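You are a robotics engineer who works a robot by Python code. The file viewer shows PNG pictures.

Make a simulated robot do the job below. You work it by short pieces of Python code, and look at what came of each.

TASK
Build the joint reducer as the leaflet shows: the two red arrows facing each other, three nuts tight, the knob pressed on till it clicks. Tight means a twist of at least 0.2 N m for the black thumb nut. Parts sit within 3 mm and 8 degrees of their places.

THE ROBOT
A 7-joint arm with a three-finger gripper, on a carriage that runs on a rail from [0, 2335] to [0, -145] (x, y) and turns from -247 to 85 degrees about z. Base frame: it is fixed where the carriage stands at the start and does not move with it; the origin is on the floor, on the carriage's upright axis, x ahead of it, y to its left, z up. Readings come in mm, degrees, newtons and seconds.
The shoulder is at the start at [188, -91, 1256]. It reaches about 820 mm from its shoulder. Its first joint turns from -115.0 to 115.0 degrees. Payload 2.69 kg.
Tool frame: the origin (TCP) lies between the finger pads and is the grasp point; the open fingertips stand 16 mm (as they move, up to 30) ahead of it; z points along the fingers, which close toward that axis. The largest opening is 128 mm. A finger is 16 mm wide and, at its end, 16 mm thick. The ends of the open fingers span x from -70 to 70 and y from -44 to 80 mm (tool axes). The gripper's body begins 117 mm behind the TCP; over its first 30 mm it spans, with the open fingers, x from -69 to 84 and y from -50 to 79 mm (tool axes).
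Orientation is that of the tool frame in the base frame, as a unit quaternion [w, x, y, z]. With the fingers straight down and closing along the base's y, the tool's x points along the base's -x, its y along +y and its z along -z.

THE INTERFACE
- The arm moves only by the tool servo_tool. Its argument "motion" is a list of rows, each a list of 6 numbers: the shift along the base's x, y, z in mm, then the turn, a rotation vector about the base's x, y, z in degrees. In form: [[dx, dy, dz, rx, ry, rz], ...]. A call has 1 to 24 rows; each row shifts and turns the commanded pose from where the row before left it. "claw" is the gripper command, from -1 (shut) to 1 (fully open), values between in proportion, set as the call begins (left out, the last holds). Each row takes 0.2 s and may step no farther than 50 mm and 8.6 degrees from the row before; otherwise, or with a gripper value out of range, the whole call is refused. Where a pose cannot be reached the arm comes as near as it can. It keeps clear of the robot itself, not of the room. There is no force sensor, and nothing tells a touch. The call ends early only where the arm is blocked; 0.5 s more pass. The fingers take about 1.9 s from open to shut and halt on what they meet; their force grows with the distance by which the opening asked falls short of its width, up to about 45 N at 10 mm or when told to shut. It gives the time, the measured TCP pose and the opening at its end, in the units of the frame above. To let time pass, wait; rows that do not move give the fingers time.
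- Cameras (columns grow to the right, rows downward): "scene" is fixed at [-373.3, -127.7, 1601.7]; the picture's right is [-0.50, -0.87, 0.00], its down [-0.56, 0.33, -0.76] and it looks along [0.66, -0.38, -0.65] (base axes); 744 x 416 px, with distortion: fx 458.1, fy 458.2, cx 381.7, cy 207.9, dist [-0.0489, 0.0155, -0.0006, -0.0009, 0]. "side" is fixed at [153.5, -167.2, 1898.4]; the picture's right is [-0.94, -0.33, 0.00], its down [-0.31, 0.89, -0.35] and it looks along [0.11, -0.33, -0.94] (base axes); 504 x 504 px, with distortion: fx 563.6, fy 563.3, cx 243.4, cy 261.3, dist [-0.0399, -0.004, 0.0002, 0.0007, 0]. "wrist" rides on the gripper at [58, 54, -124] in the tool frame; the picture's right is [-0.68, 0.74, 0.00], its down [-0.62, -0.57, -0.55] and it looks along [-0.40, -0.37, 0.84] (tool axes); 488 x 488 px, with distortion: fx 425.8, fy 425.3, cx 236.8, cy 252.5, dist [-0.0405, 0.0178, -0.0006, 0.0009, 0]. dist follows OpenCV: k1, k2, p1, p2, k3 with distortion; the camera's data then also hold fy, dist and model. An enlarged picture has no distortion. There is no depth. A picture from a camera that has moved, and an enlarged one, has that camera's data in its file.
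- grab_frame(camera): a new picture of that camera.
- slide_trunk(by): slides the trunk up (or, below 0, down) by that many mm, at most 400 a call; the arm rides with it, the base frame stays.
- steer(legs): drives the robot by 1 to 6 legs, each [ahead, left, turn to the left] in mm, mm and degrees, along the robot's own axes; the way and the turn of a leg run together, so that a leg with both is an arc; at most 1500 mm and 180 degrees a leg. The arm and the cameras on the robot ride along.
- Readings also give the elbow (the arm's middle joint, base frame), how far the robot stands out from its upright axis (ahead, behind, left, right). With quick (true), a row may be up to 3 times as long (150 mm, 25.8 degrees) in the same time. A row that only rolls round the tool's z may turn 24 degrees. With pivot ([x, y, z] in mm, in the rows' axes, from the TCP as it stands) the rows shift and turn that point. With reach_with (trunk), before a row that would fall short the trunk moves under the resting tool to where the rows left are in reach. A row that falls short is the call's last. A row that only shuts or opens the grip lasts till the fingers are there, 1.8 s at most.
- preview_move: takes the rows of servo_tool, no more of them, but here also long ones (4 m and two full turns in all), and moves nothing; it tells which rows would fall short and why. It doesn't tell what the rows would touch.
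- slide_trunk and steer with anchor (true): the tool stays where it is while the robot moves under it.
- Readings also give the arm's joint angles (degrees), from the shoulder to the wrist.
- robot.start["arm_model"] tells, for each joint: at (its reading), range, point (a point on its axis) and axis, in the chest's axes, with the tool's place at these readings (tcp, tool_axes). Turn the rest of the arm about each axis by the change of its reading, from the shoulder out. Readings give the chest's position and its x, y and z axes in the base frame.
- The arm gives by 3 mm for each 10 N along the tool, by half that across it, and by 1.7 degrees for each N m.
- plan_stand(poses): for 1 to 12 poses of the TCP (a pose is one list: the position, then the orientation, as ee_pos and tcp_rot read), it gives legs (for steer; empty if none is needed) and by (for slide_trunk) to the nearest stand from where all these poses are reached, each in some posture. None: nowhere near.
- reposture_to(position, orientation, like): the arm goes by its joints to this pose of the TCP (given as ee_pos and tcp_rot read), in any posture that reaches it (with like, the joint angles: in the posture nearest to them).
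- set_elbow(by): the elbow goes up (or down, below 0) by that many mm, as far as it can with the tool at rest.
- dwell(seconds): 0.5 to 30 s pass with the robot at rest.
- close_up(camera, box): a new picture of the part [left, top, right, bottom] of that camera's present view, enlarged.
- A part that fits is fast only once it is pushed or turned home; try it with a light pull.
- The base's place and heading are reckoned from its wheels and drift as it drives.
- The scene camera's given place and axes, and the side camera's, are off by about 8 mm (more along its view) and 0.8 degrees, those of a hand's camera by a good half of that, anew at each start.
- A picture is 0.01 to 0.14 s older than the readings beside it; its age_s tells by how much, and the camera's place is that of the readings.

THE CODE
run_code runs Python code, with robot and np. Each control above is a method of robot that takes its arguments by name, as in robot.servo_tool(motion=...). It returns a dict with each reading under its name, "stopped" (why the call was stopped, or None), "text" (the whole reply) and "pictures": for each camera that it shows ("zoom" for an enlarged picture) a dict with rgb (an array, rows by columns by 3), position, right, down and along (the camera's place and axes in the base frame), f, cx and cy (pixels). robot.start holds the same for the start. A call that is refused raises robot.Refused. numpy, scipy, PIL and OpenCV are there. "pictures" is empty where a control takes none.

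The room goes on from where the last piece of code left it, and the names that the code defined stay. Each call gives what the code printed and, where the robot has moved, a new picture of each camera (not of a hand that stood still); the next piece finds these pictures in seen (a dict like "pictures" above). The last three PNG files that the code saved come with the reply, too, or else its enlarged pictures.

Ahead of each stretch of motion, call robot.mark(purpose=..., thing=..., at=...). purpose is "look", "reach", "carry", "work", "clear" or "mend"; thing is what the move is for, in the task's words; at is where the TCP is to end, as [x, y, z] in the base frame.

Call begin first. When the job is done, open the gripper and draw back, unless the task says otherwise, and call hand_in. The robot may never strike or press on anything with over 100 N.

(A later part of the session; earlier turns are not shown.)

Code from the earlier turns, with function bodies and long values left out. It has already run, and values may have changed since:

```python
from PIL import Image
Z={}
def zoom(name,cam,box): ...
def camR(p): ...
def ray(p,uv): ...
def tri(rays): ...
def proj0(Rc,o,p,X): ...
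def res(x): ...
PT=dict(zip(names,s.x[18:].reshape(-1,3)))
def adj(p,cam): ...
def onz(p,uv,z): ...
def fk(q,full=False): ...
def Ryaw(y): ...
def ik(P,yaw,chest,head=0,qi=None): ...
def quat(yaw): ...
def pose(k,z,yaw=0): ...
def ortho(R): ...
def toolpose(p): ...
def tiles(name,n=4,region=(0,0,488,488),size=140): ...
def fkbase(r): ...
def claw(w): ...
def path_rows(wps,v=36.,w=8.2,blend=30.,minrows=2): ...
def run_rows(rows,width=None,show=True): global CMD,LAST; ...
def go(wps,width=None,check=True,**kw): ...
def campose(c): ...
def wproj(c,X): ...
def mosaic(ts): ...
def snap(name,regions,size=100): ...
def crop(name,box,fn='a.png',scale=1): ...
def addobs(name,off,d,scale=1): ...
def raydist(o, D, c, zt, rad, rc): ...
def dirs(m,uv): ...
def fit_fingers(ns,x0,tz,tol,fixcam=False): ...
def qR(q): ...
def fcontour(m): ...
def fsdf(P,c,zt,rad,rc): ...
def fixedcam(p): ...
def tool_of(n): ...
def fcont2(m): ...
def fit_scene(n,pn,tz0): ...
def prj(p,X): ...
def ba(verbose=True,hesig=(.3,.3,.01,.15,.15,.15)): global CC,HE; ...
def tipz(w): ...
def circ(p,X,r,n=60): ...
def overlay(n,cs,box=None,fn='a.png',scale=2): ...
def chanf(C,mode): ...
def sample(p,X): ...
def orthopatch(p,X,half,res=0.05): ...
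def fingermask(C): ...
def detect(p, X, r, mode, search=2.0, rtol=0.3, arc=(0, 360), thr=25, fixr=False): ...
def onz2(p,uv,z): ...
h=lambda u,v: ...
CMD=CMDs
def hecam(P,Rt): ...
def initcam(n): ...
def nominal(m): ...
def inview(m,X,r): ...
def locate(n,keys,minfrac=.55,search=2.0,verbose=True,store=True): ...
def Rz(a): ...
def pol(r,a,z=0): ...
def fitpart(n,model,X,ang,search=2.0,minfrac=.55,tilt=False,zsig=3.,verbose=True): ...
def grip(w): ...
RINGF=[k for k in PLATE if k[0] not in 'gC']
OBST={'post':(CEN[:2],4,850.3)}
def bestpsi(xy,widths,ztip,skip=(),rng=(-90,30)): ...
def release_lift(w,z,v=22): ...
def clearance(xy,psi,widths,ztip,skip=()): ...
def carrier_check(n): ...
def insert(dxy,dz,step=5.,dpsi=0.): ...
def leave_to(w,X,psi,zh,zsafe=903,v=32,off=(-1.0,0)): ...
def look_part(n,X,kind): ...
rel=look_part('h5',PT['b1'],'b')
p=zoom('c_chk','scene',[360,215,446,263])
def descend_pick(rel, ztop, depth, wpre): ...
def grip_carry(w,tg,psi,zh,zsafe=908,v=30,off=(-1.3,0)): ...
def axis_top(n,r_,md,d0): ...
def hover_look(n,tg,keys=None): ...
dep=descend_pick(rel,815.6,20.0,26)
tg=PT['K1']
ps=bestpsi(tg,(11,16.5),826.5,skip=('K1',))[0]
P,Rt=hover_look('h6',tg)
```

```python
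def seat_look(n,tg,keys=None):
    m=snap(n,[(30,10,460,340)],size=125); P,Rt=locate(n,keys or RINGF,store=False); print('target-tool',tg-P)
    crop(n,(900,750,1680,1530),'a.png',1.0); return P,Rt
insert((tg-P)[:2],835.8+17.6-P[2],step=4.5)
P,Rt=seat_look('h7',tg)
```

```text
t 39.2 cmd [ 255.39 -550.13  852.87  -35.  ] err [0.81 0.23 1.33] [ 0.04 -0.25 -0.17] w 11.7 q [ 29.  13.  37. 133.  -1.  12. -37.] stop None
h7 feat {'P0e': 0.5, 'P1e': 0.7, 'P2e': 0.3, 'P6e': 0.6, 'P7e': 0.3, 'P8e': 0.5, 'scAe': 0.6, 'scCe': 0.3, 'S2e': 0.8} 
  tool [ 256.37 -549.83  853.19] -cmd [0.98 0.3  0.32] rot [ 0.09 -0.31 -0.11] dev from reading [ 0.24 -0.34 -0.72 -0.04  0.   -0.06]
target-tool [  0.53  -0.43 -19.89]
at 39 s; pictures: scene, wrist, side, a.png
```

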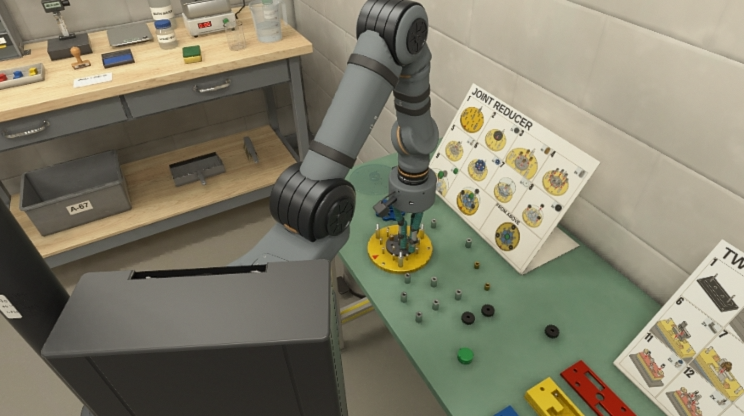

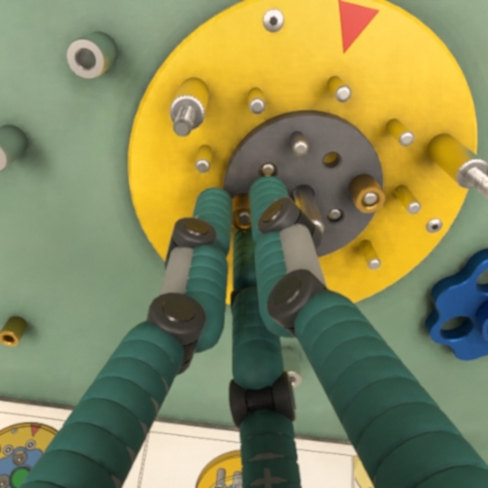

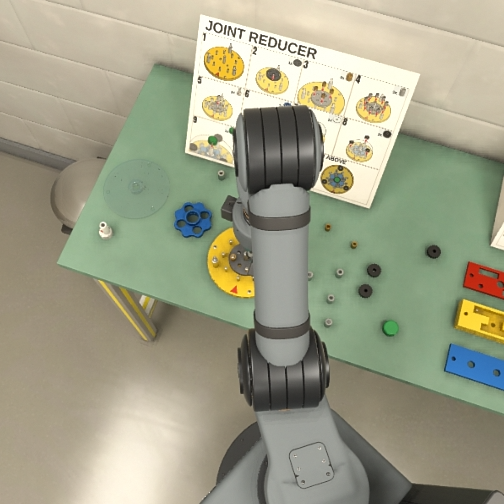

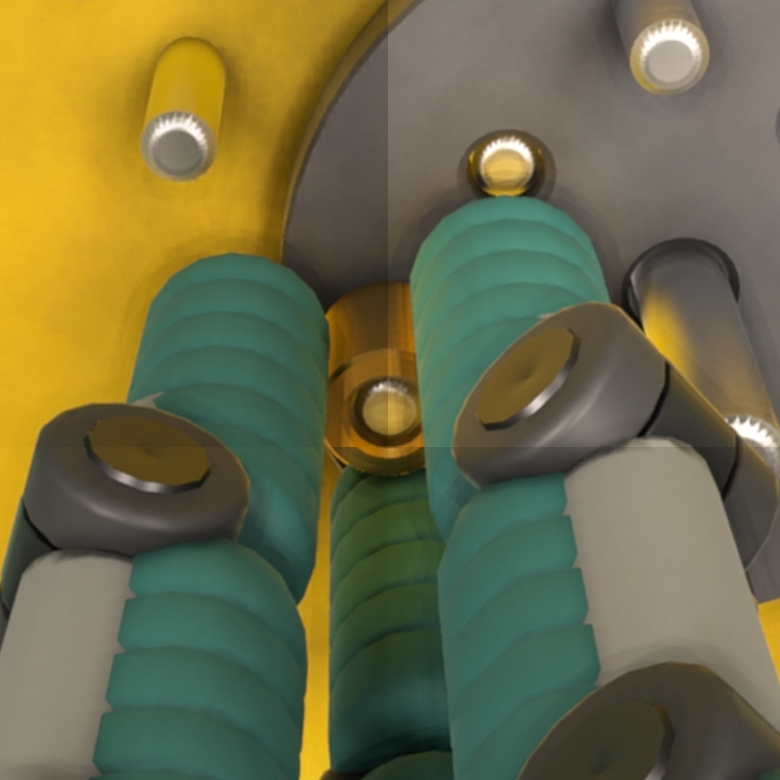

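```python
OBST['K1']=(PT['K1'][:2],6,835.5)
robot.mark(purpose='reach',thing='third brass bushing',at=[142,-664,836])
leave_to(17,PT['b2']+[0,1,0],-15,858)
rel=look_part('h8',PT['b2'],'b')
```

```text
t 42.2 cmd [ 140.56 -663.23  858.    -15.  ] err [ 0.44 -1.67 -0.7 ] [0.13 0.1  0.07] w 16.6 q [ 49.   9.  43. 113.  -8.  29. -75.] stop None
tool [ 141.49 -664.91  857.74] part [ 141.28 -664.7   815.6 ] rel [ -0.21   0.2  -42.14] 5.87 0.69
at 42 s; pictures: scene, wrist, side, a.png
```

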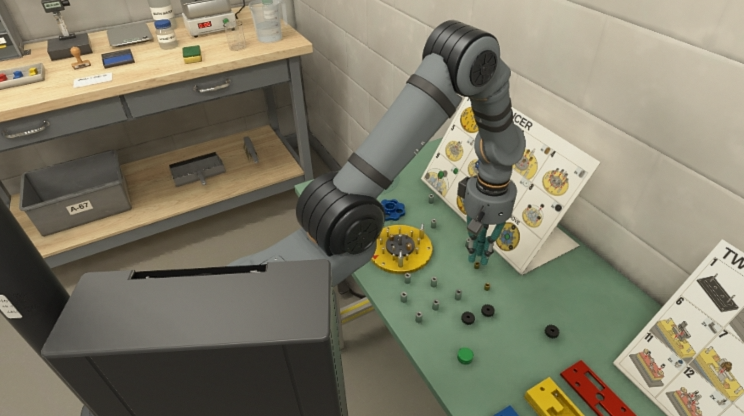

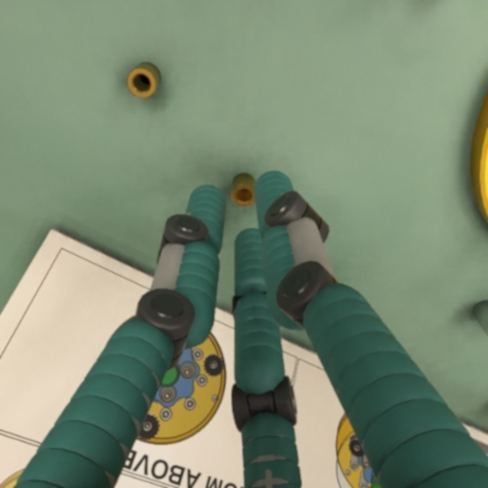

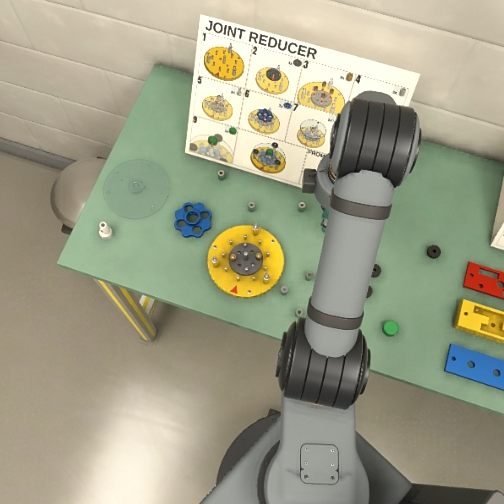

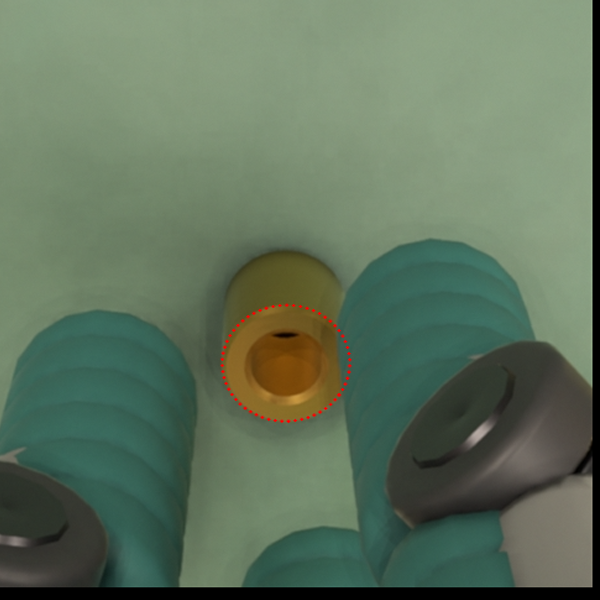

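```python
dep=descend_pick(rel,815.6,20.5,26)
tg=PT['K2']; ps=bestpsi(tg,(11,16.5),827,skip=('K2',))[0]; print(ps)
robot.mark(purpose='carry',thing='third brass bushing onto a carrier pin',at=[tg[0],tg[1],855])
grip_carry(7,tg,ps[1]-1,875.5)
P,Rt=hover_look('h9',tg); carrier_check('h9')
```

```text
t 43.8 cmd [ 140.35 -663.02  836.36  -15.  ] err [ 0.75 -0.98 -0.56] [0.13 0.1  0.05] w 25.8 q [ 49.   9.  46. 113.  -7.  25. -74.] stop None
top ahead of TCP by 20.9
((1.6993410441775652, 'P5'), np.float64(-4.0))
t 47.2 cmd [ 289.67 -564.09  875.5    -5.  ] err [2.23 0.79 0.3 ] [ 0.12  0.11 -0.16] w 11.4 q [ 32.   3.  35. 125.  -6.  23. -61.] stop None
h9 feat {'P0e': 0.5, 'P1e': 0.2, 'P2e': 0.2, 'P3e': 0.1, 'P4e': 0.1, 'P7e': 0.3, 'P8e': 0.2, 'scAe': 0.5, 'scBe': 0.4} 
  tool [ 292.31 -563.58  875.81] -cmd [2.64 0.5  0.31] rot [ 0.1  -0.02 -0.22] dev from reading [ 0.41  0.17 -0.31 -0.    0.02  0.04]
target-tool [ -1.34  -0.5  -42.51]
K0e [0.03 0.28 0.  ] 0.98
at 47 s; pictures: scene, wrist, side, a.png
```

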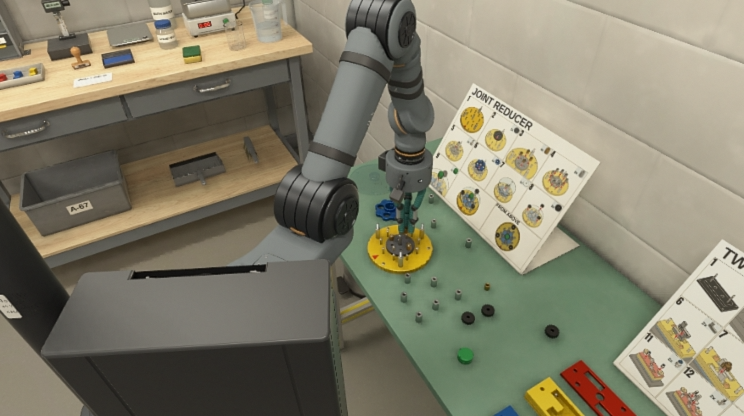

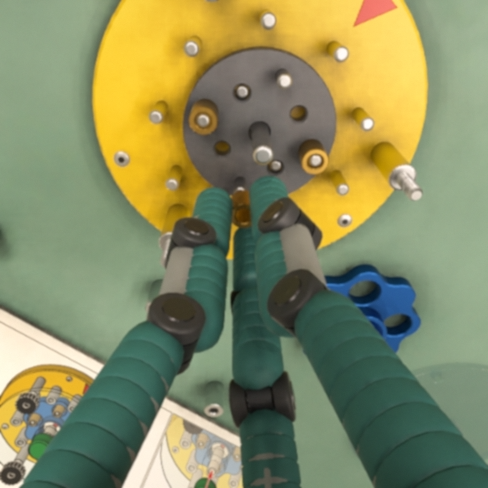

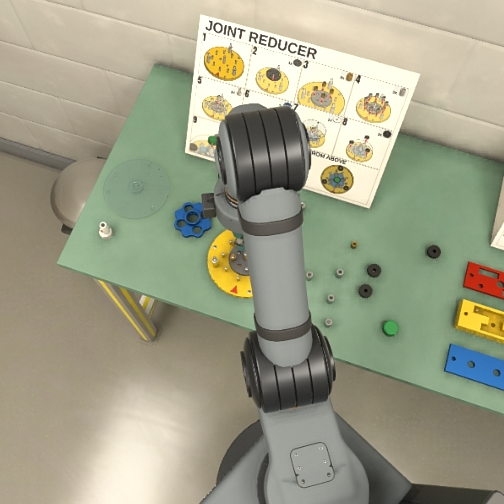

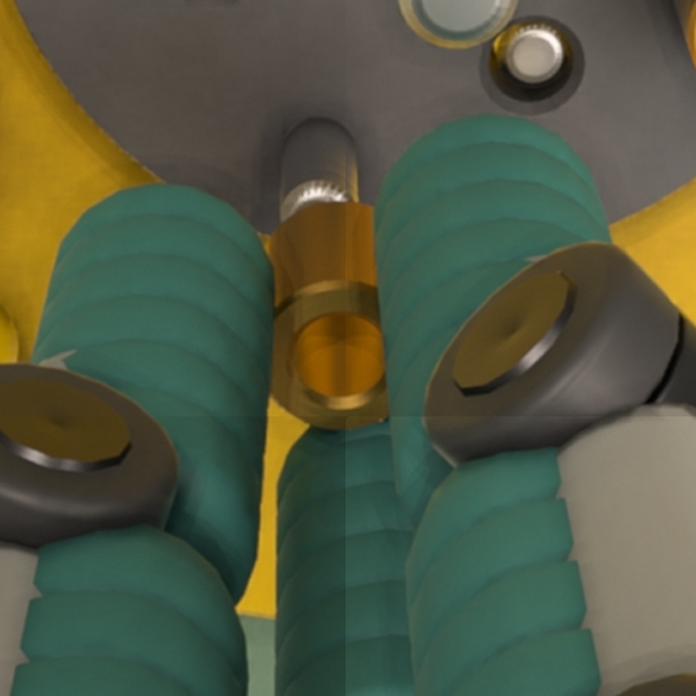

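```python
run_rows([[-1.0,-.35,-2.5,0,0,0],[0,0,-2,0,0,0]])
P,Rt=hover_look('h10',tg)
```

```text
t 47.9 cmd [ 288.67 -564.44  871.     -5.  ] err [ 1.43 -0.86  0.2 ] [ 0.23  0.1  -0.16] w 11.5 q [ 32.   4.  36. 125.  -5.  22. -61.] stop None
h10 feat {'P0e': 1.8, 'P1e': 0.3, 'P2e': 0.3, 'P3e': 0.2, 'P4e': 0.2, 'P7e': 0.2, 'P8e': 0.5, 'scAe': 0.6, 'scBe': 0.3} 
  tool [ 289.96 -564.81  871.5 ] -cmd [ 1.29 -0.37  0.5 ] rot [ 0.12 -0.05 -0.25] dev from reading [ 0.15  0.08  0.07  0.01  0.03 -0.01]
target-tool [  1.01   0.72 -38.2 ]
at 48 s; pictures: scene, wrist, side, a.png
```

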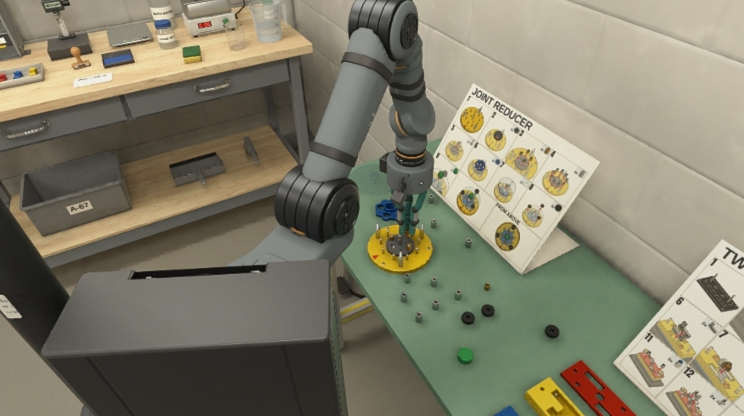

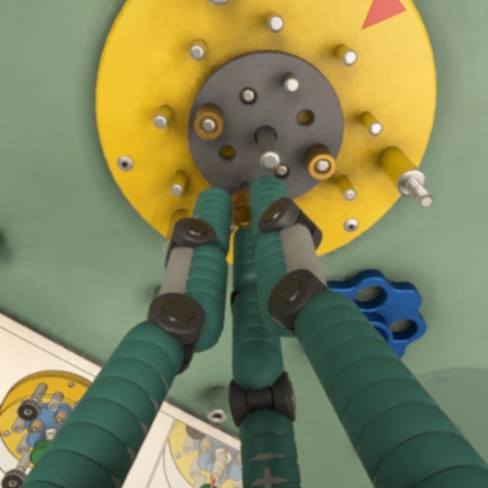

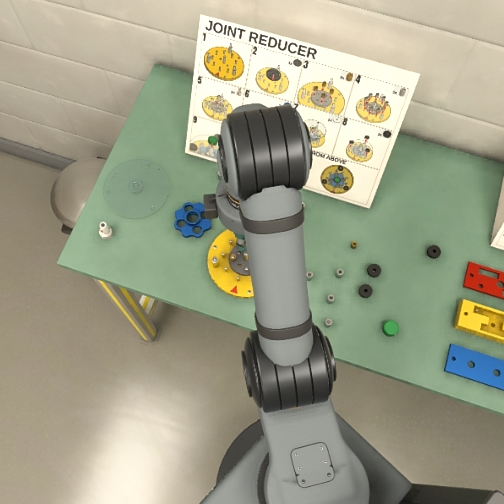

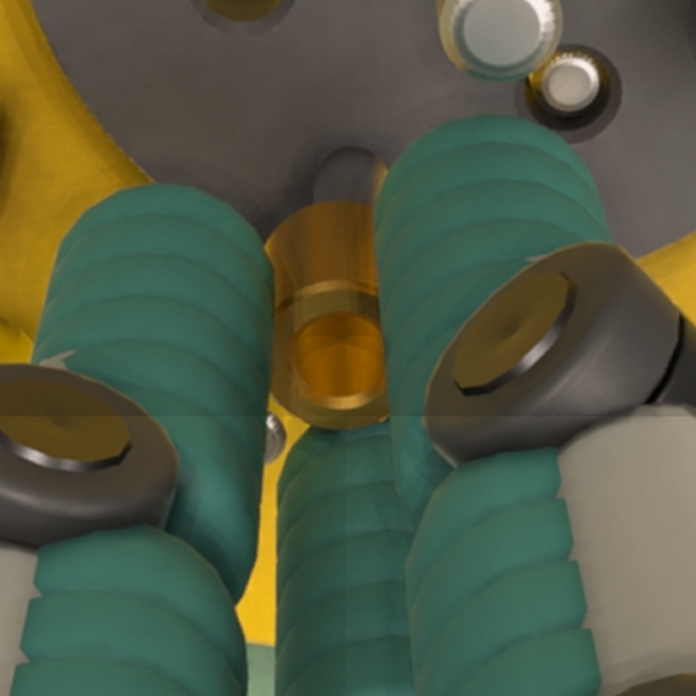

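```python
EB=np.array([1.3,0.0,0.3])
def aim(tg,P,zt,k=0.3):
    e=EB+k*(P-CMD[:3]-EB); c=np.r_[tg[:2],zt]-e; return (c-CMD[:3])[:2],(c-CMD[:3])[2]
dxy,dz=aim(tg,P,835.7+20.3); print(dxy,dz)
insert(dxy,dz,step=4.)
P,Rt=seat_look('h11',tg)
```

```text
[1.   0.46] -15.359814881708303
t 49.3 cmd [ 289.67 -563.98  855.64   -5.  ] err [-0.17  0.38 -0.24] [ 0.11 -0.   -0.16] w 11.4 q [ 32.   4.  39. 125.  -4.  19. -60.] stop None
h11 feat {'P0e': 2.2, 'P1e': 0.5, 'P2e': 0.3, 'P3e': 0.1, 'P4e': 0.2, 'P7e': 0.2, 'P8e': 0.9, 'scAe': 0.5, 'scBe': 1.0} 
  tool [ 291.34 -563.9   856.49] -cmd [1.67 0.07 0.85] rot [ 0.18 -0.07 -0.21] dev from reading [ 1.01 -0.06  0.64 -0.03  0.04 -0.04]
target-tool [ -0.37  -0.18 -23.19]
at 49 s; pictures: scene, wrist, side, a.png
```

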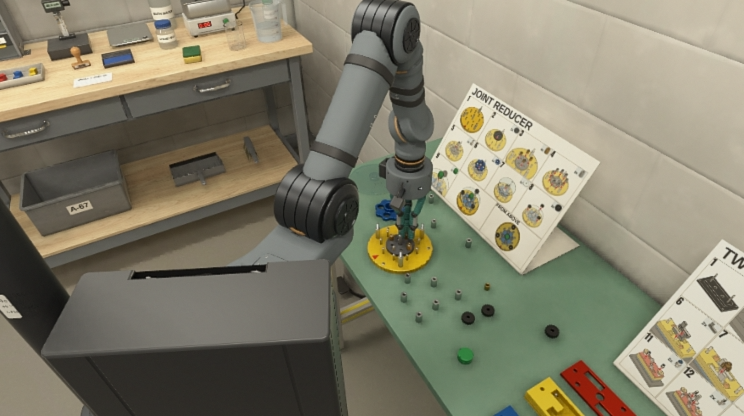

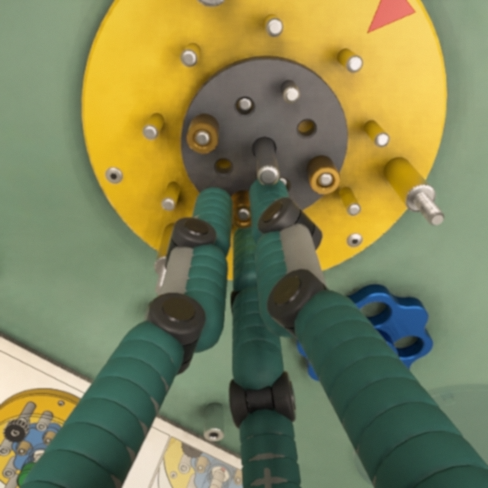

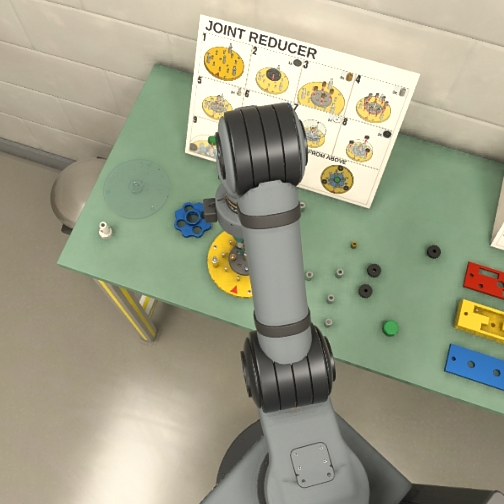

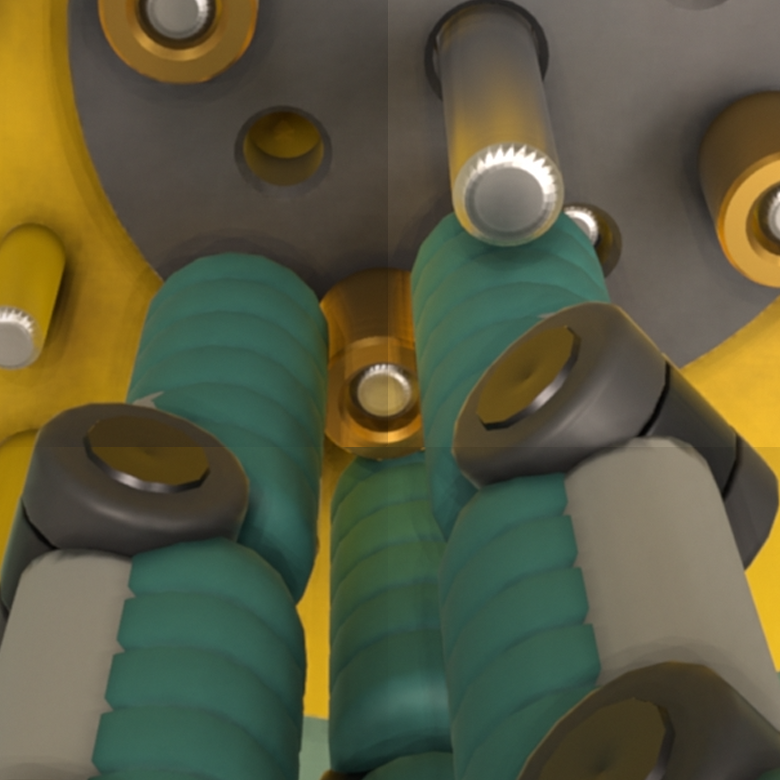

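```python
OBST['K2']=(PT['K2'][:2],6,835.5)
robot.mark(purpose='reach',thing='fourth brass bushing',at=[80,-644,836])
leave_to(17,PT['b3']+[0,.5,0],5,858)
rel=look_part('h12',PT['b3'],'b')
p=zoom('c_chk','scene',[360,215,446,263]); Image.fromarray(p['rgb']).save('b.png')
```

```text
t 53.0 cmd [  78.68 -643.32  858.      5.  ] err [ 1.22 -1.08  1.8 ] [ 0.   -0.11 -0.3 ] w 16.8 q [  58.    6.   40.  121.   -5.   23. -100.] stop None
tool [  80.08 -644.16  859.57] part [  78.95 -644.68  815.6 ] rel [ -1.13  -0.51 -43.97] 5.88 0.88
at 53 s; pictures: scene, wrist, side, a.png, b.png
```

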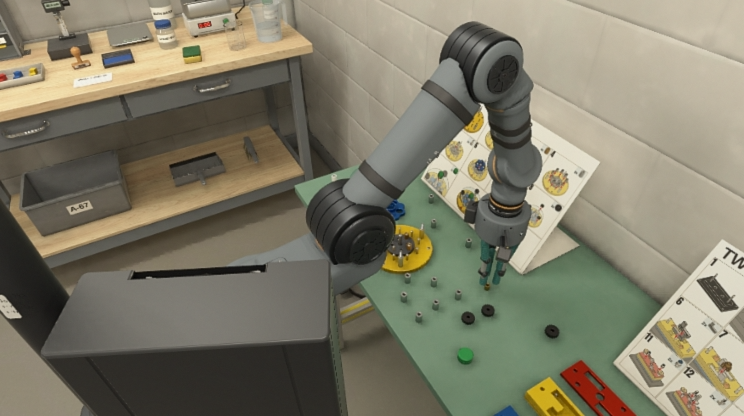

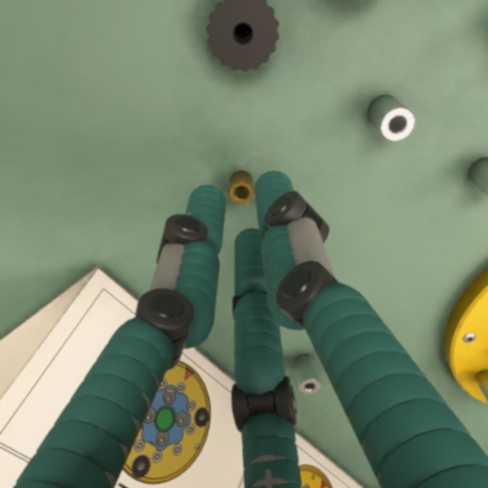

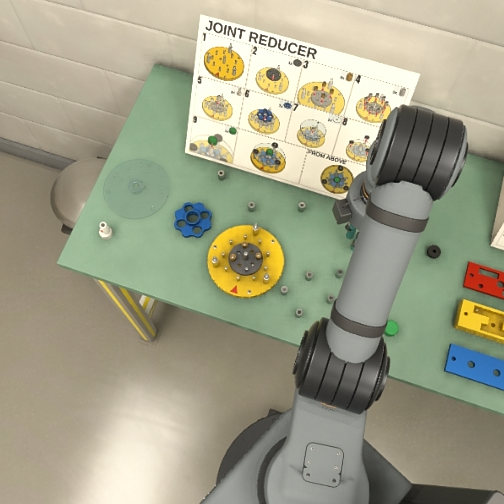

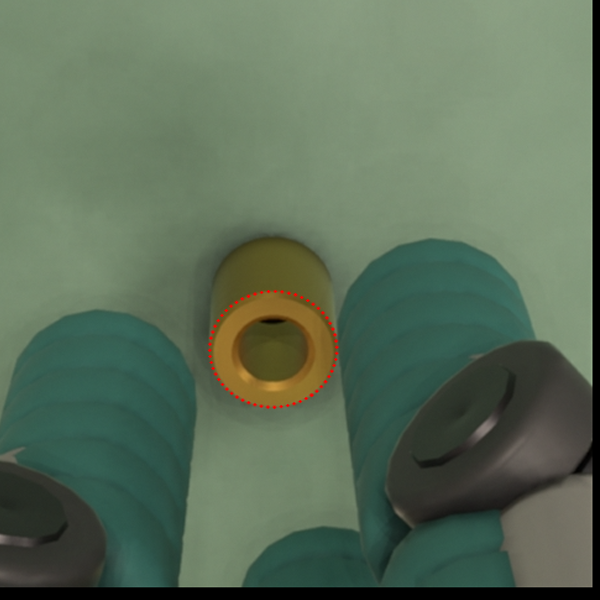

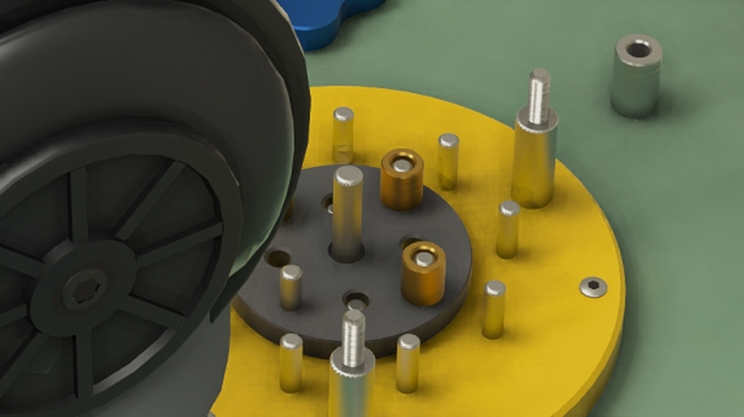

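```python
def descend_pick(rel,ztop,depth,wpre):
    ez=-rel[2]+ztop-CMD[2]; dz=ztop+depth-(0.1+0.2*ez)-CMD[2]
    rows=[[float(rel[0])*.5,float(rel[1])*.5,-2.5,0,0,0],[float(rel[0])*.3,float(rel[1])*.3,-5,0,0,0]]
    rest=dz+7.5+3.5; n=max(1,int(np.ceil(abs(rest)/7))); rows+=[[0,0,float(rest/n),0,0,0]]*n+[[0,0,-2.5,0,0,0],[0,0,-1,0,0,0]]
    r=run_rows(rows,width=wpre)
    pw=robot.grab_frame(camera='wrist')['pictures']['wrist']; z=(toolpose(pw)[0][2]+r['ee_pos'][2])/2; print('top ahead of TCP by %.1f'%(z-ztop)); return z-ztop
dep=descend_pick(rel,815.6,20.0,26)
tg=PT['K0']; ps=bestpsi(tg,(11,16.5),827,skip=('K0',))[0]; print(ps)
robot.mark(purpose='carry',thing='fourth brass bushing onto a carrier pin',at=[tg[0],tg[1],855])
grip_carry(7,tg,ps[1],874.5)
P,Rt=hover_look('h13',tg); carrier_check('h13')
```

```text
t 54.4 cmd [  77.78 -643.74  835.19    5.  ] err [-0.88  0.04  0.51] [ 0.   -0.11 -0.07] w 25.6 q [  58.    7.   44.  120.   -4.   18. -100.] stop None
top ahead of TCP by 20.2
((4.671479550183907, 'P1'), np.float64(16.0))
t 58.3 cmd [ 269.43 -516.19  874.5    16.  ] err [ 2.47 -2.71  0.2 ] [ 0.    0.   -0.26] w 11.5 q [ 33.   0.  31. 139.  -3.  12. -77.] stop None
h13 feat {'P0e': 1.1, 'P1e': 0.8, 'P2e': 0.7, 'P3e': 0.1, 'P4e': 0.0, 'P5e': 0.6, 'scBe': 0.1, 'scCe': 0.8, 'S2e': 0.6} 
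  tool [ 271.02 -517.49  875.16] -cmd [ 1.59 -1.3   0.66] rot [-0.02 -0.01 -0.2 ] dev from reading [-0.14  1.24  0.42 -0.02 -0.01 -0.03]
target-tool [ -0.29   1.3  -41.86]
at 58 s; pictures: scene, wrist, side, a.png
```

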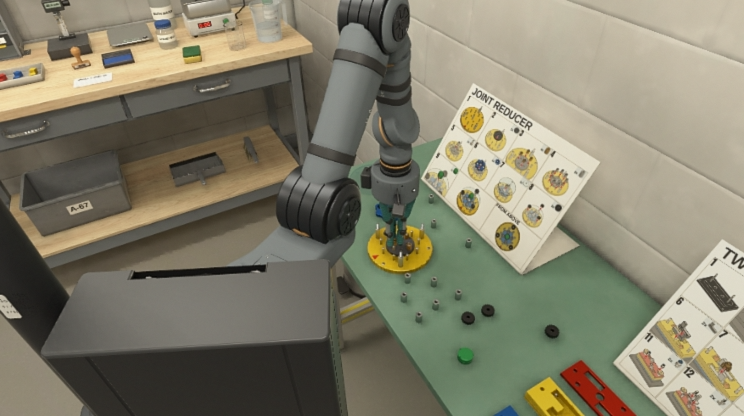

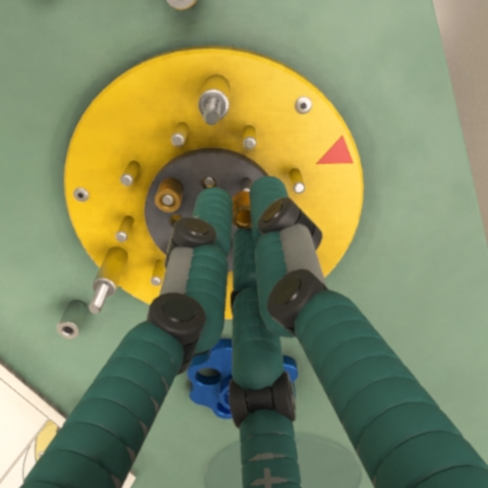

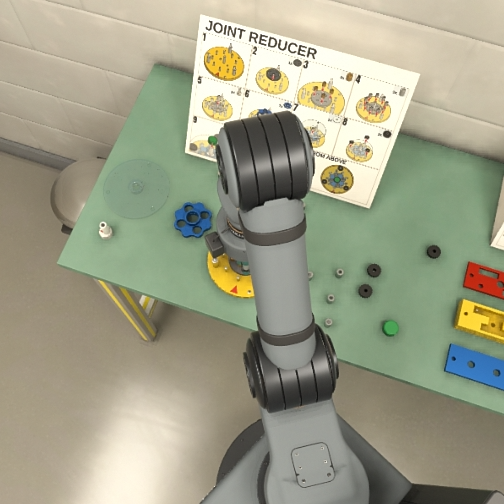

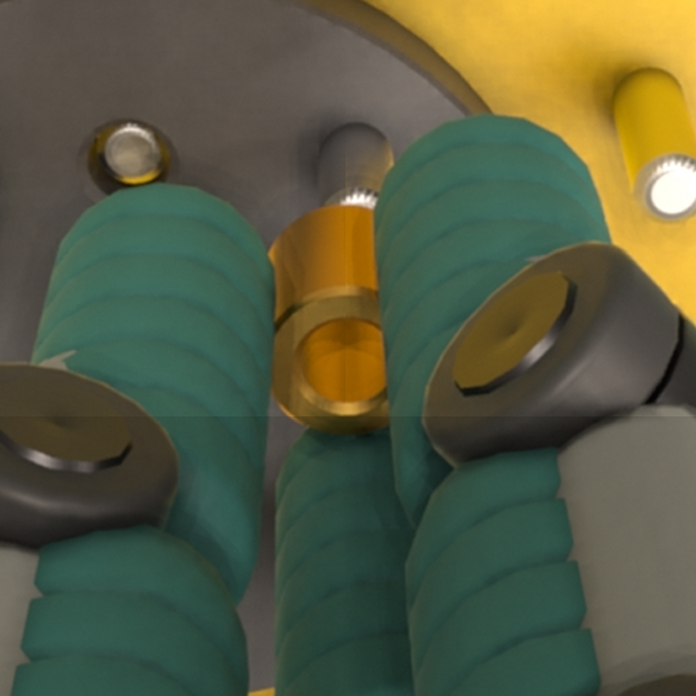

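```python
dxy,dz=aim(tg,P,835.7+19.7,k=.4); run_rows([[float(dxy[0]),float(dxy[1]),-2.5,0,0,0],[0,0,-2,0,0,0]])
P,Rt=hover_look('h14',tg)
if np.linalg.norm((tg-P)[:2])<1.0:
    dxy,dz=aim(tg,P,835.7+19.7,k=.6); print(dxy,dz); insert(dxy,dz,step=4.)
    P,Rt=seat_look('h15',tg)
```

```text
t 59.0 cmd [ 269.31 -515.67  870.     16.  ] err [0.79 0.17 0.4 ] [ 0.    0.   -0.26] w 11.5 q [ 33.   0.  32. 139.  -3.  11. -77.] stop None
h14 feat {'P0e': 1.5, 'P1e': 0.7, 'P2e': 0.7, 'P3e': 0.2, 'P4e': 0.1, 'P5e': 0.2, 'scBe': 0.3, 'scCe': 0.7, 'S2e': 0.2} 
  tool [ 270.77 -515.93  870.27] -cmd [ 1.46 -0.26  0.27] rot [-0.05  0.01 -0.22] dev from reading [ 0.51 -0.12 -0.27 -0.   -0.03 -0.01]
target-tool [ -0.04  -0.26 -36.97]
[ 0.02 -0.36] -14.881995246097858
t 60.2 cmd [ 269.33 -516.03  855.12   16.  ] err [ 1.17 -0.17  0.68] [ 0.    0.   -0.26] w 11.5 q [ 33.   0.  35. 139.  -2.   7. -76.] stop None
h15 feat {'P1e': 0.6, 'P2e': 0.5, 'P3e': 0.3, 'P4e': 0.2, 'scBe': 0.2, 'scCe': 0.4, 'S2e': 0.6} 
  tool [ 270.89 -516.16  855.42] -cmd [ 1.56 -0.13  0.3 ] rot [-0.07 -0.04 -0.19] dev from reading [-0.08  0.26  0.18 -0.04  0.01 -0.01]
target-tool [ -0.16  -0.03 -22.12]
at 60 s; pictures: scene, wrist, side, a.png
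```

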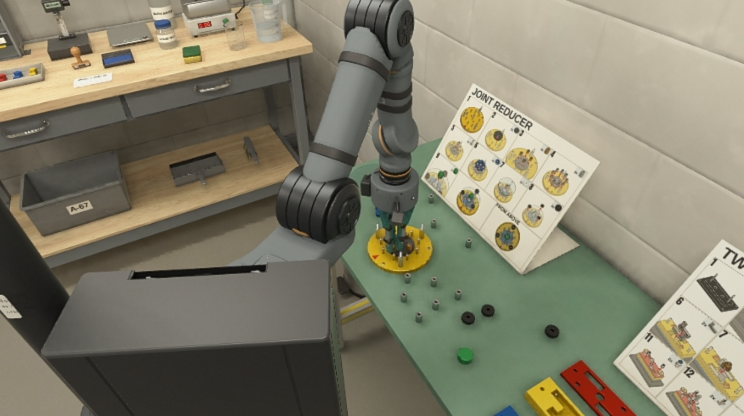

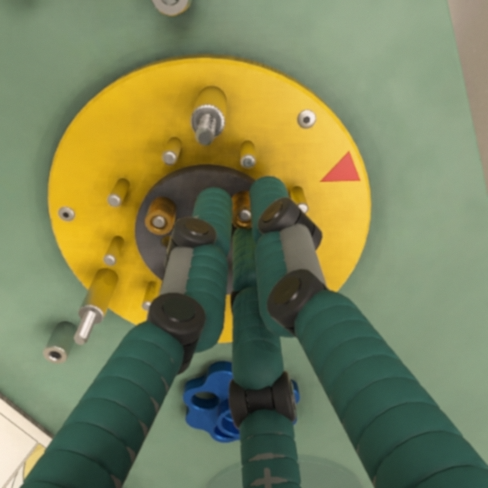

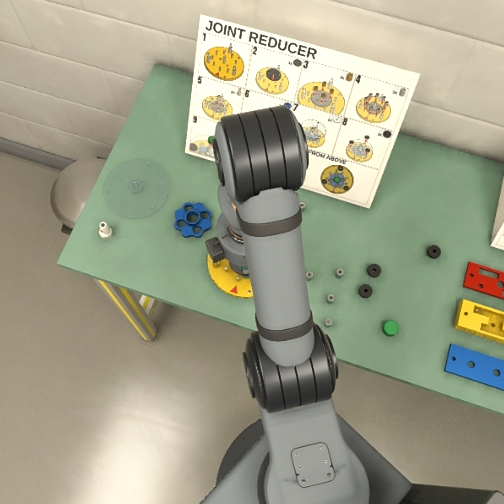

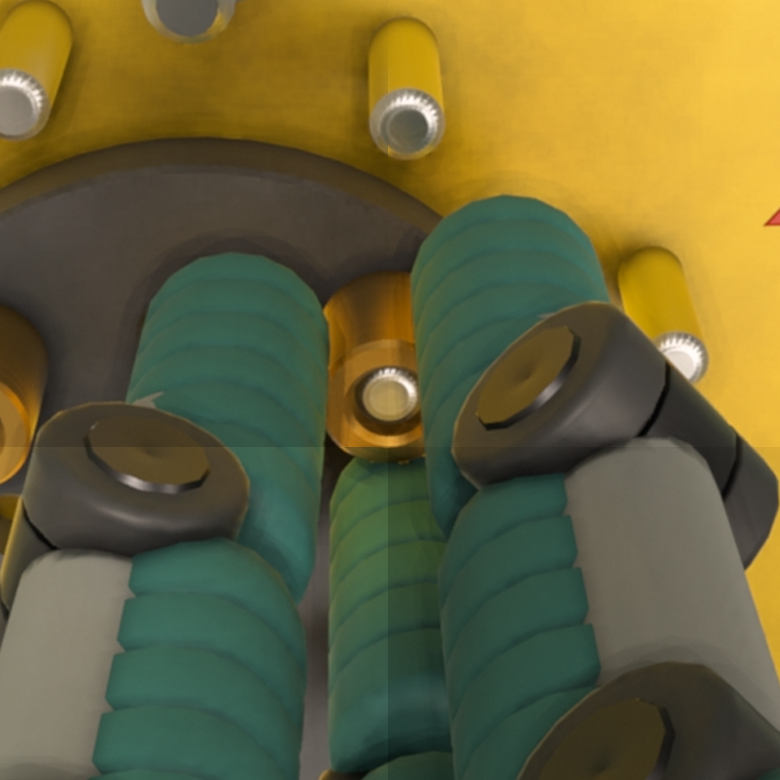

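```python
OBST['K0']=(PT['K0'][:2],6,835.5); EB=np.array([1.4,-0.05,0.35])
def psi_for(i,ztip=824.7,rng=(-90,30)):
    return bestpsi(PT['P%de'%i],(13.3,18.5),ztip,skip=('P%d'%i,),rng=rng)[0]
print(psi_for(5))
robot.mark(purpose='reach',thing='first steel roller',at=[308,-656,841])
leave_to(17.5,PT['r1'],-30,864,off=(-1.2,0))
rel=look_part('r1h',PT['r1'],'r')
p=zoom('c_chk','scene',[360,215,446,263]); Image.fromarray(p['rgb']).save('b.png')
```

```text
((3.492902370897289, 'P6'), np.float64(-43.0))
t 63.3 cmd [ 307.17 -656.45  864.    -30.  ] err [ 0.03 -1.25 -0.1 ] [-0.25 -0.05 -0.13] w 17.7 q [ 32.   8.  47.  99. -10.  39. -45.] stop None
tool [ 307.69 -657.24  864.04] part [ 307.25 -656.92  821.72] rel [ -0.44   0.32 -42.32] 6.95 0.62
at 63 s; pictures: scene, wrist, side, a.png, b.png
```

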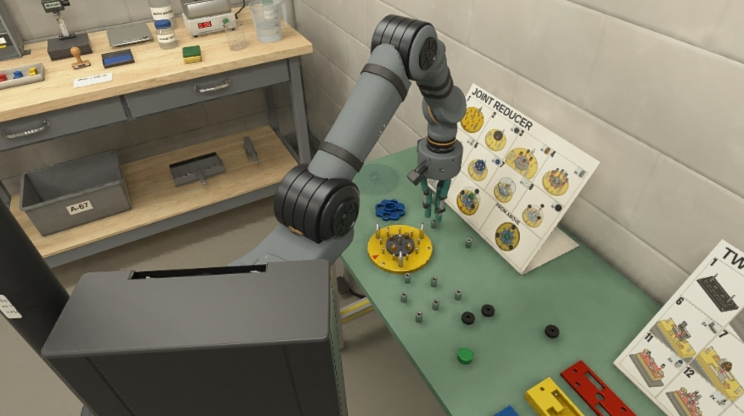

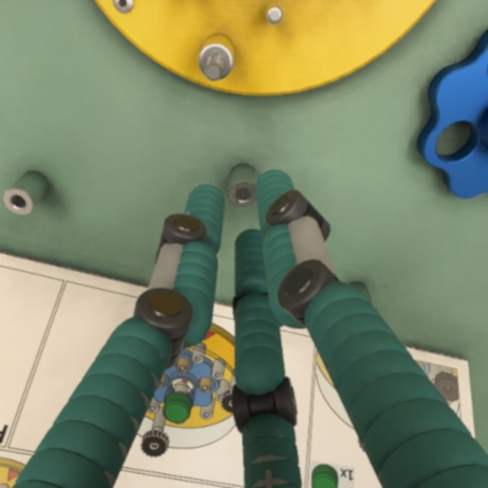

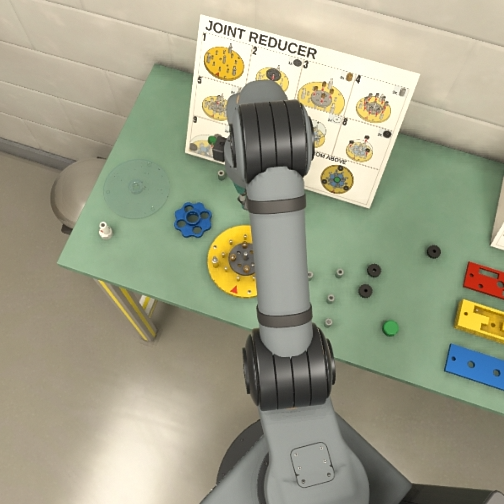

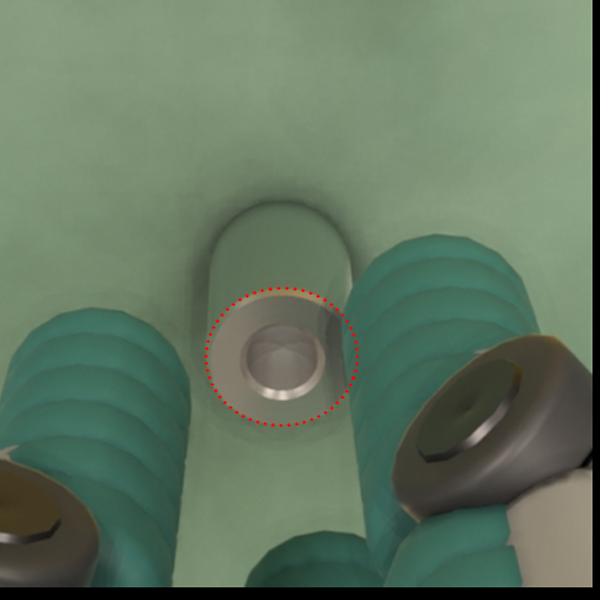

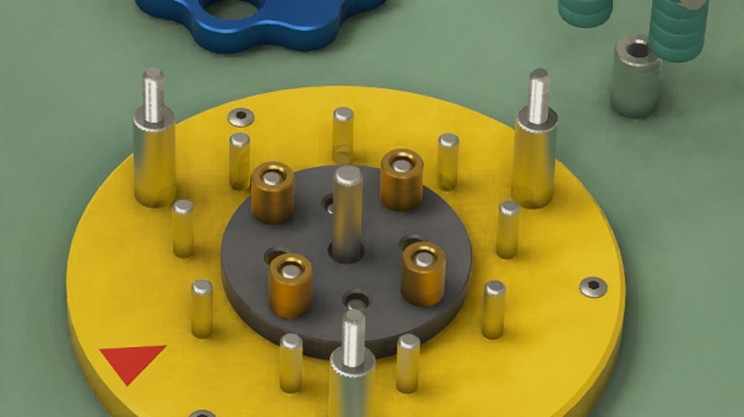

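```python
def look_part(n,X,kind):
    m=snap(n,[(185,120,305,240)],size=120); P,Rt=initcam(n); best=None
    for r_,md in dict(b=[(5.9,'nyel')],r=[(6.8,'grn'),(6.8,'dark'),(6.8,'any')])[kind]:
        d=detect(m,X,r_,md,search=3.5,rtol=.2,thr=12)
        if d and (best is None or d['frac']>best['frac']): best=d
    d=best
    if d is None: print('not found'); return None
    print('tool',P,'part',d['X'],'rel',d['X']-P,round(d['r'],2),round(d['frac'],2))
    overlay(n,[(d['X'],d['r'])],box=(1000,680,1600,1280),fn='a.png',scale=1); return d['X']-P
FREE=list(range(9))
def plate_keys(): return ['P%de'%i for i in FREE]+['scAe','scBe','scCe','S0e','S1e','S2e','Ce']
def roller_pick_carry(i,rel,nth,depth=19.8,ps=None):
    global tg,P,dep
    dep=descend_pick(rel,821.7,depth,28)
    tg=PT['P%de'%i]; b=psi_for(i); print(b); ps=b[1] if ps is None else ps
    robot.mark(purpose='carry',thing=nth+' steel roller onto a ring pin',at=[float(tg[0]),float(tg[1]),853.5])
    grip_carry(9,tg,ps,830.3+21.2+depth+6.5,zsafe=913,off=-EB[:2])
    P,Rt=hover_look('rh%d'%i,tg,[k for k in plate_keys() if k!='P%de'%i])
roller_pick_carry(5,rel,'first')
```

```text
t 64.7 cmd [ 306.82 -656.19  841.4   -30.  ] err [ 2.38 -1.11 -0.2 ] [-0.25 -0.05 -0.13] w 27.6 q [ 32.   8.  51.  98.  -9.  36. -44.] stop None
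top ahead of TCP by 19.2
((3.492902370897289, 'P6'), np.float64(-43.0))
t 67.2 cmd [ 295.11 -583.04  877.8   -43.  ] err [ 0.99 -0.46  0.8 ] [ 0.3   0.13 -0.28] w 13.8 q [ 27.  12.  37. 119.  -7.  28. -28.] stop None
rh5 feat {'P2e': 0.4, 'P3e': 0.1, 'P4e': 0.2, 'P6e': 0.4, 'P7e': 0.1, 'scAe': 0.6, 'scBe': 0.7} 
  tool [ 296.26 -583.66  878.13] -cmd [ 1.15 -0.62  0.33] rot [ 0.29  0.02 -0.2 ] dev from reading [ 0.32 -0.23  0.1  -0.03  0.02 -0.01]
target-tool [  0.25   0.57 -48.83]
at 67 s; pictures: scene, wrist, side, a.png
```

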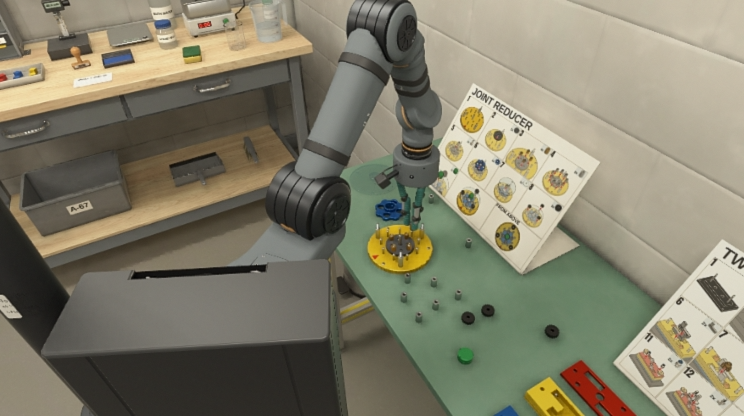

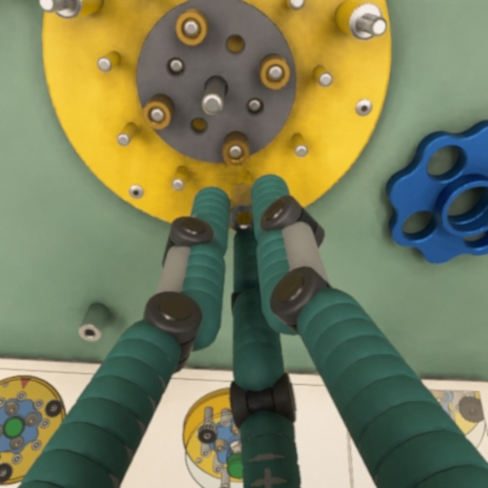

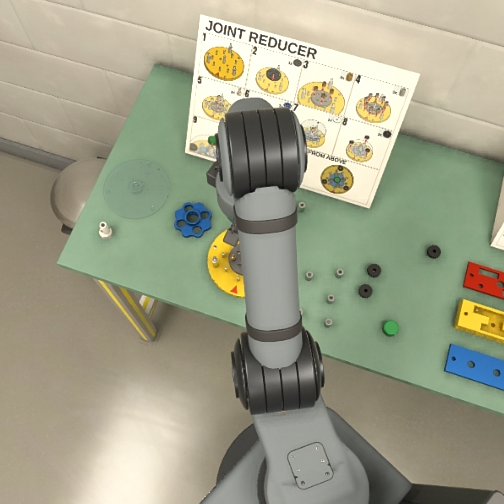

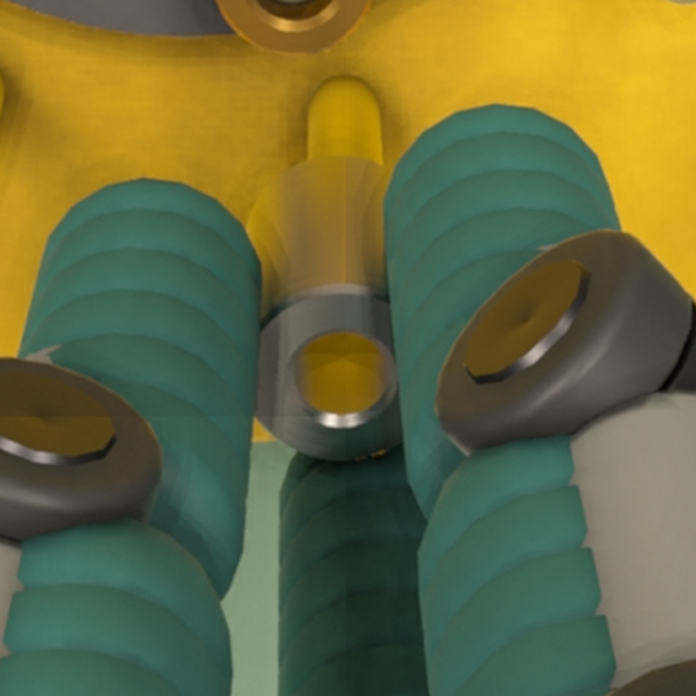

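```python
def axpt(n,d): P,Rt=tool_of(n); return P+Rt[:,2]*d
for d in (17,18,19,20,21): print(d,prj(Z['rh5'],axpt('rh5',d)))
for d in (37,38,39,40,41): print(d,circ(Z['rh5'],axpt('rh5',d),7,360)[:,1].min())
for d in (31,32,33,34): print('b',d,circ(Z['h6'],axpt('h6',d),6,360)[:,1].min(),217/1.2+850)
overlay('rh5',[(axpt('rh5',17.8),4.1),(axpt('rh5',18.2),7),(axpt('rh5',38.5),7),(tg*[1,1,0]+[0,0,812.3],3)],box=(1100,850,1480,1300),scale=2)
```

```text
17 [1289.78 1179.27]
18 [1289.61 1173.31]
19 [1289.44 1167.4 ]
20 [1289.27 1161.55]
21 [1289.1  1155.75]
37 998.1480713498534
38 993.3908983118694
39 988.6756009534975
40 984.0016287728986
41 979.3684408754059
b 31 1038.366789541494 1030.8333333333333
b 32 1033.3117504552592 1030.8333333333333
b 33 1028.30228680637 1030.8333333333333
b 34 1023.3377850093573 1030.8333333333333
at 67 s; pictures: a.png
```

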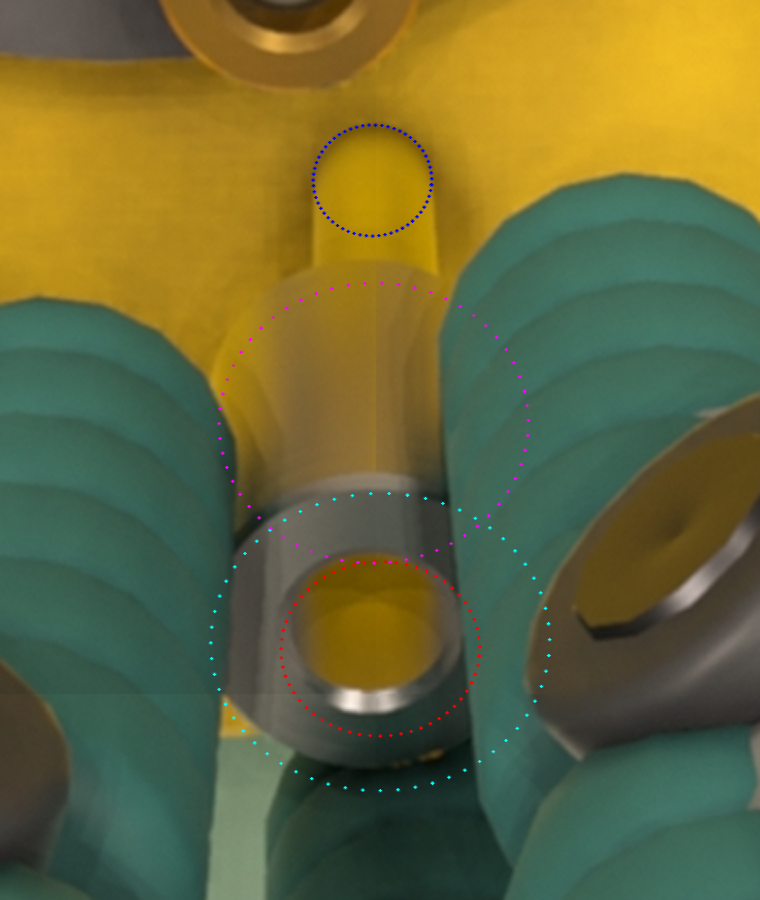

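```python
TAB=800.3
for k in ('K0','K1','K2','K3'): OBST[k]=(OBST[k][0],6,834.3)
for i in range(9): PT['r%d'%i][2]=822.3
def inhand(n,d0):
    m=Z[n]; P,Rt=tool_of(n); best=None
    d=detect(m,axpt(n,d0),4.05,'any',search=1.8,rtol=.15,thr=10)
    if d is None: print('in-hand: none'); return d0,np.zeros(2)
    uv=prj(m,d['X']); ds=np.arange(d0-6,d0+6,.02); Q=prj(m,P+ds[:,None]*Rt[:,2]); j=np.argmin(abs(Q[:,1]-uv[1])); off=(uv[0]-Q[j,0])/12.2
    print('in-hand depth %.2f side %.2f r %.2f frac %.2f'%(ds[j],off,d['r'],d['frac'])); return ds[j],off*m['R'][:2,0]
dep,off=inhand('rh5',19.3)
dxy,dz=aim(tg-np.r_[off,0],P,834.5+dep,k=.4); print(dxy,dz); insert(dxy,dz,step=4.5)
P,Rt=seat_look('rs5',tg,[k for k in plate_keys() if k!='P5e']); inhand('rs5',dep)
```

```text
in-hand depth 19.46 side -0.40 r 3.89 frac 0.58
[0.5  0.26] -24.18099137450224
t 69.0 cmd [ 295.61 -582.78  853.62  -43.  ] err [ 1.69 -0.52 -0.02] [ 0.3   0.13 -0.18] w 13.8 q [ 26.  13.  41. 119.  -6.  23. -27.] stop None
rs5 feat {'P2e': 0.1, 'P3e': 0.2, 'P4e': 0.2, 'P6e': 0.3, 'P7e': 0.3, 'scAe': 0.6, 'scBe': 0.5, 'S0e': 0.5} 
  tool [ 297.02 -583.56  853.58] -cmd [ 1.41 -0.78 -0.04] rot [ 0.21  0.04 -0.17] dev from reading [ 0.5  -0.38  0.18 -0.02  0.04  0.02]
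target-tool [ -0.51   0.47 -24.28]
in-hand depth 19.32 side -0.42 r 3.91 frac 0.50
at 69 s; pictures: scene, wrist, side, a.png
```

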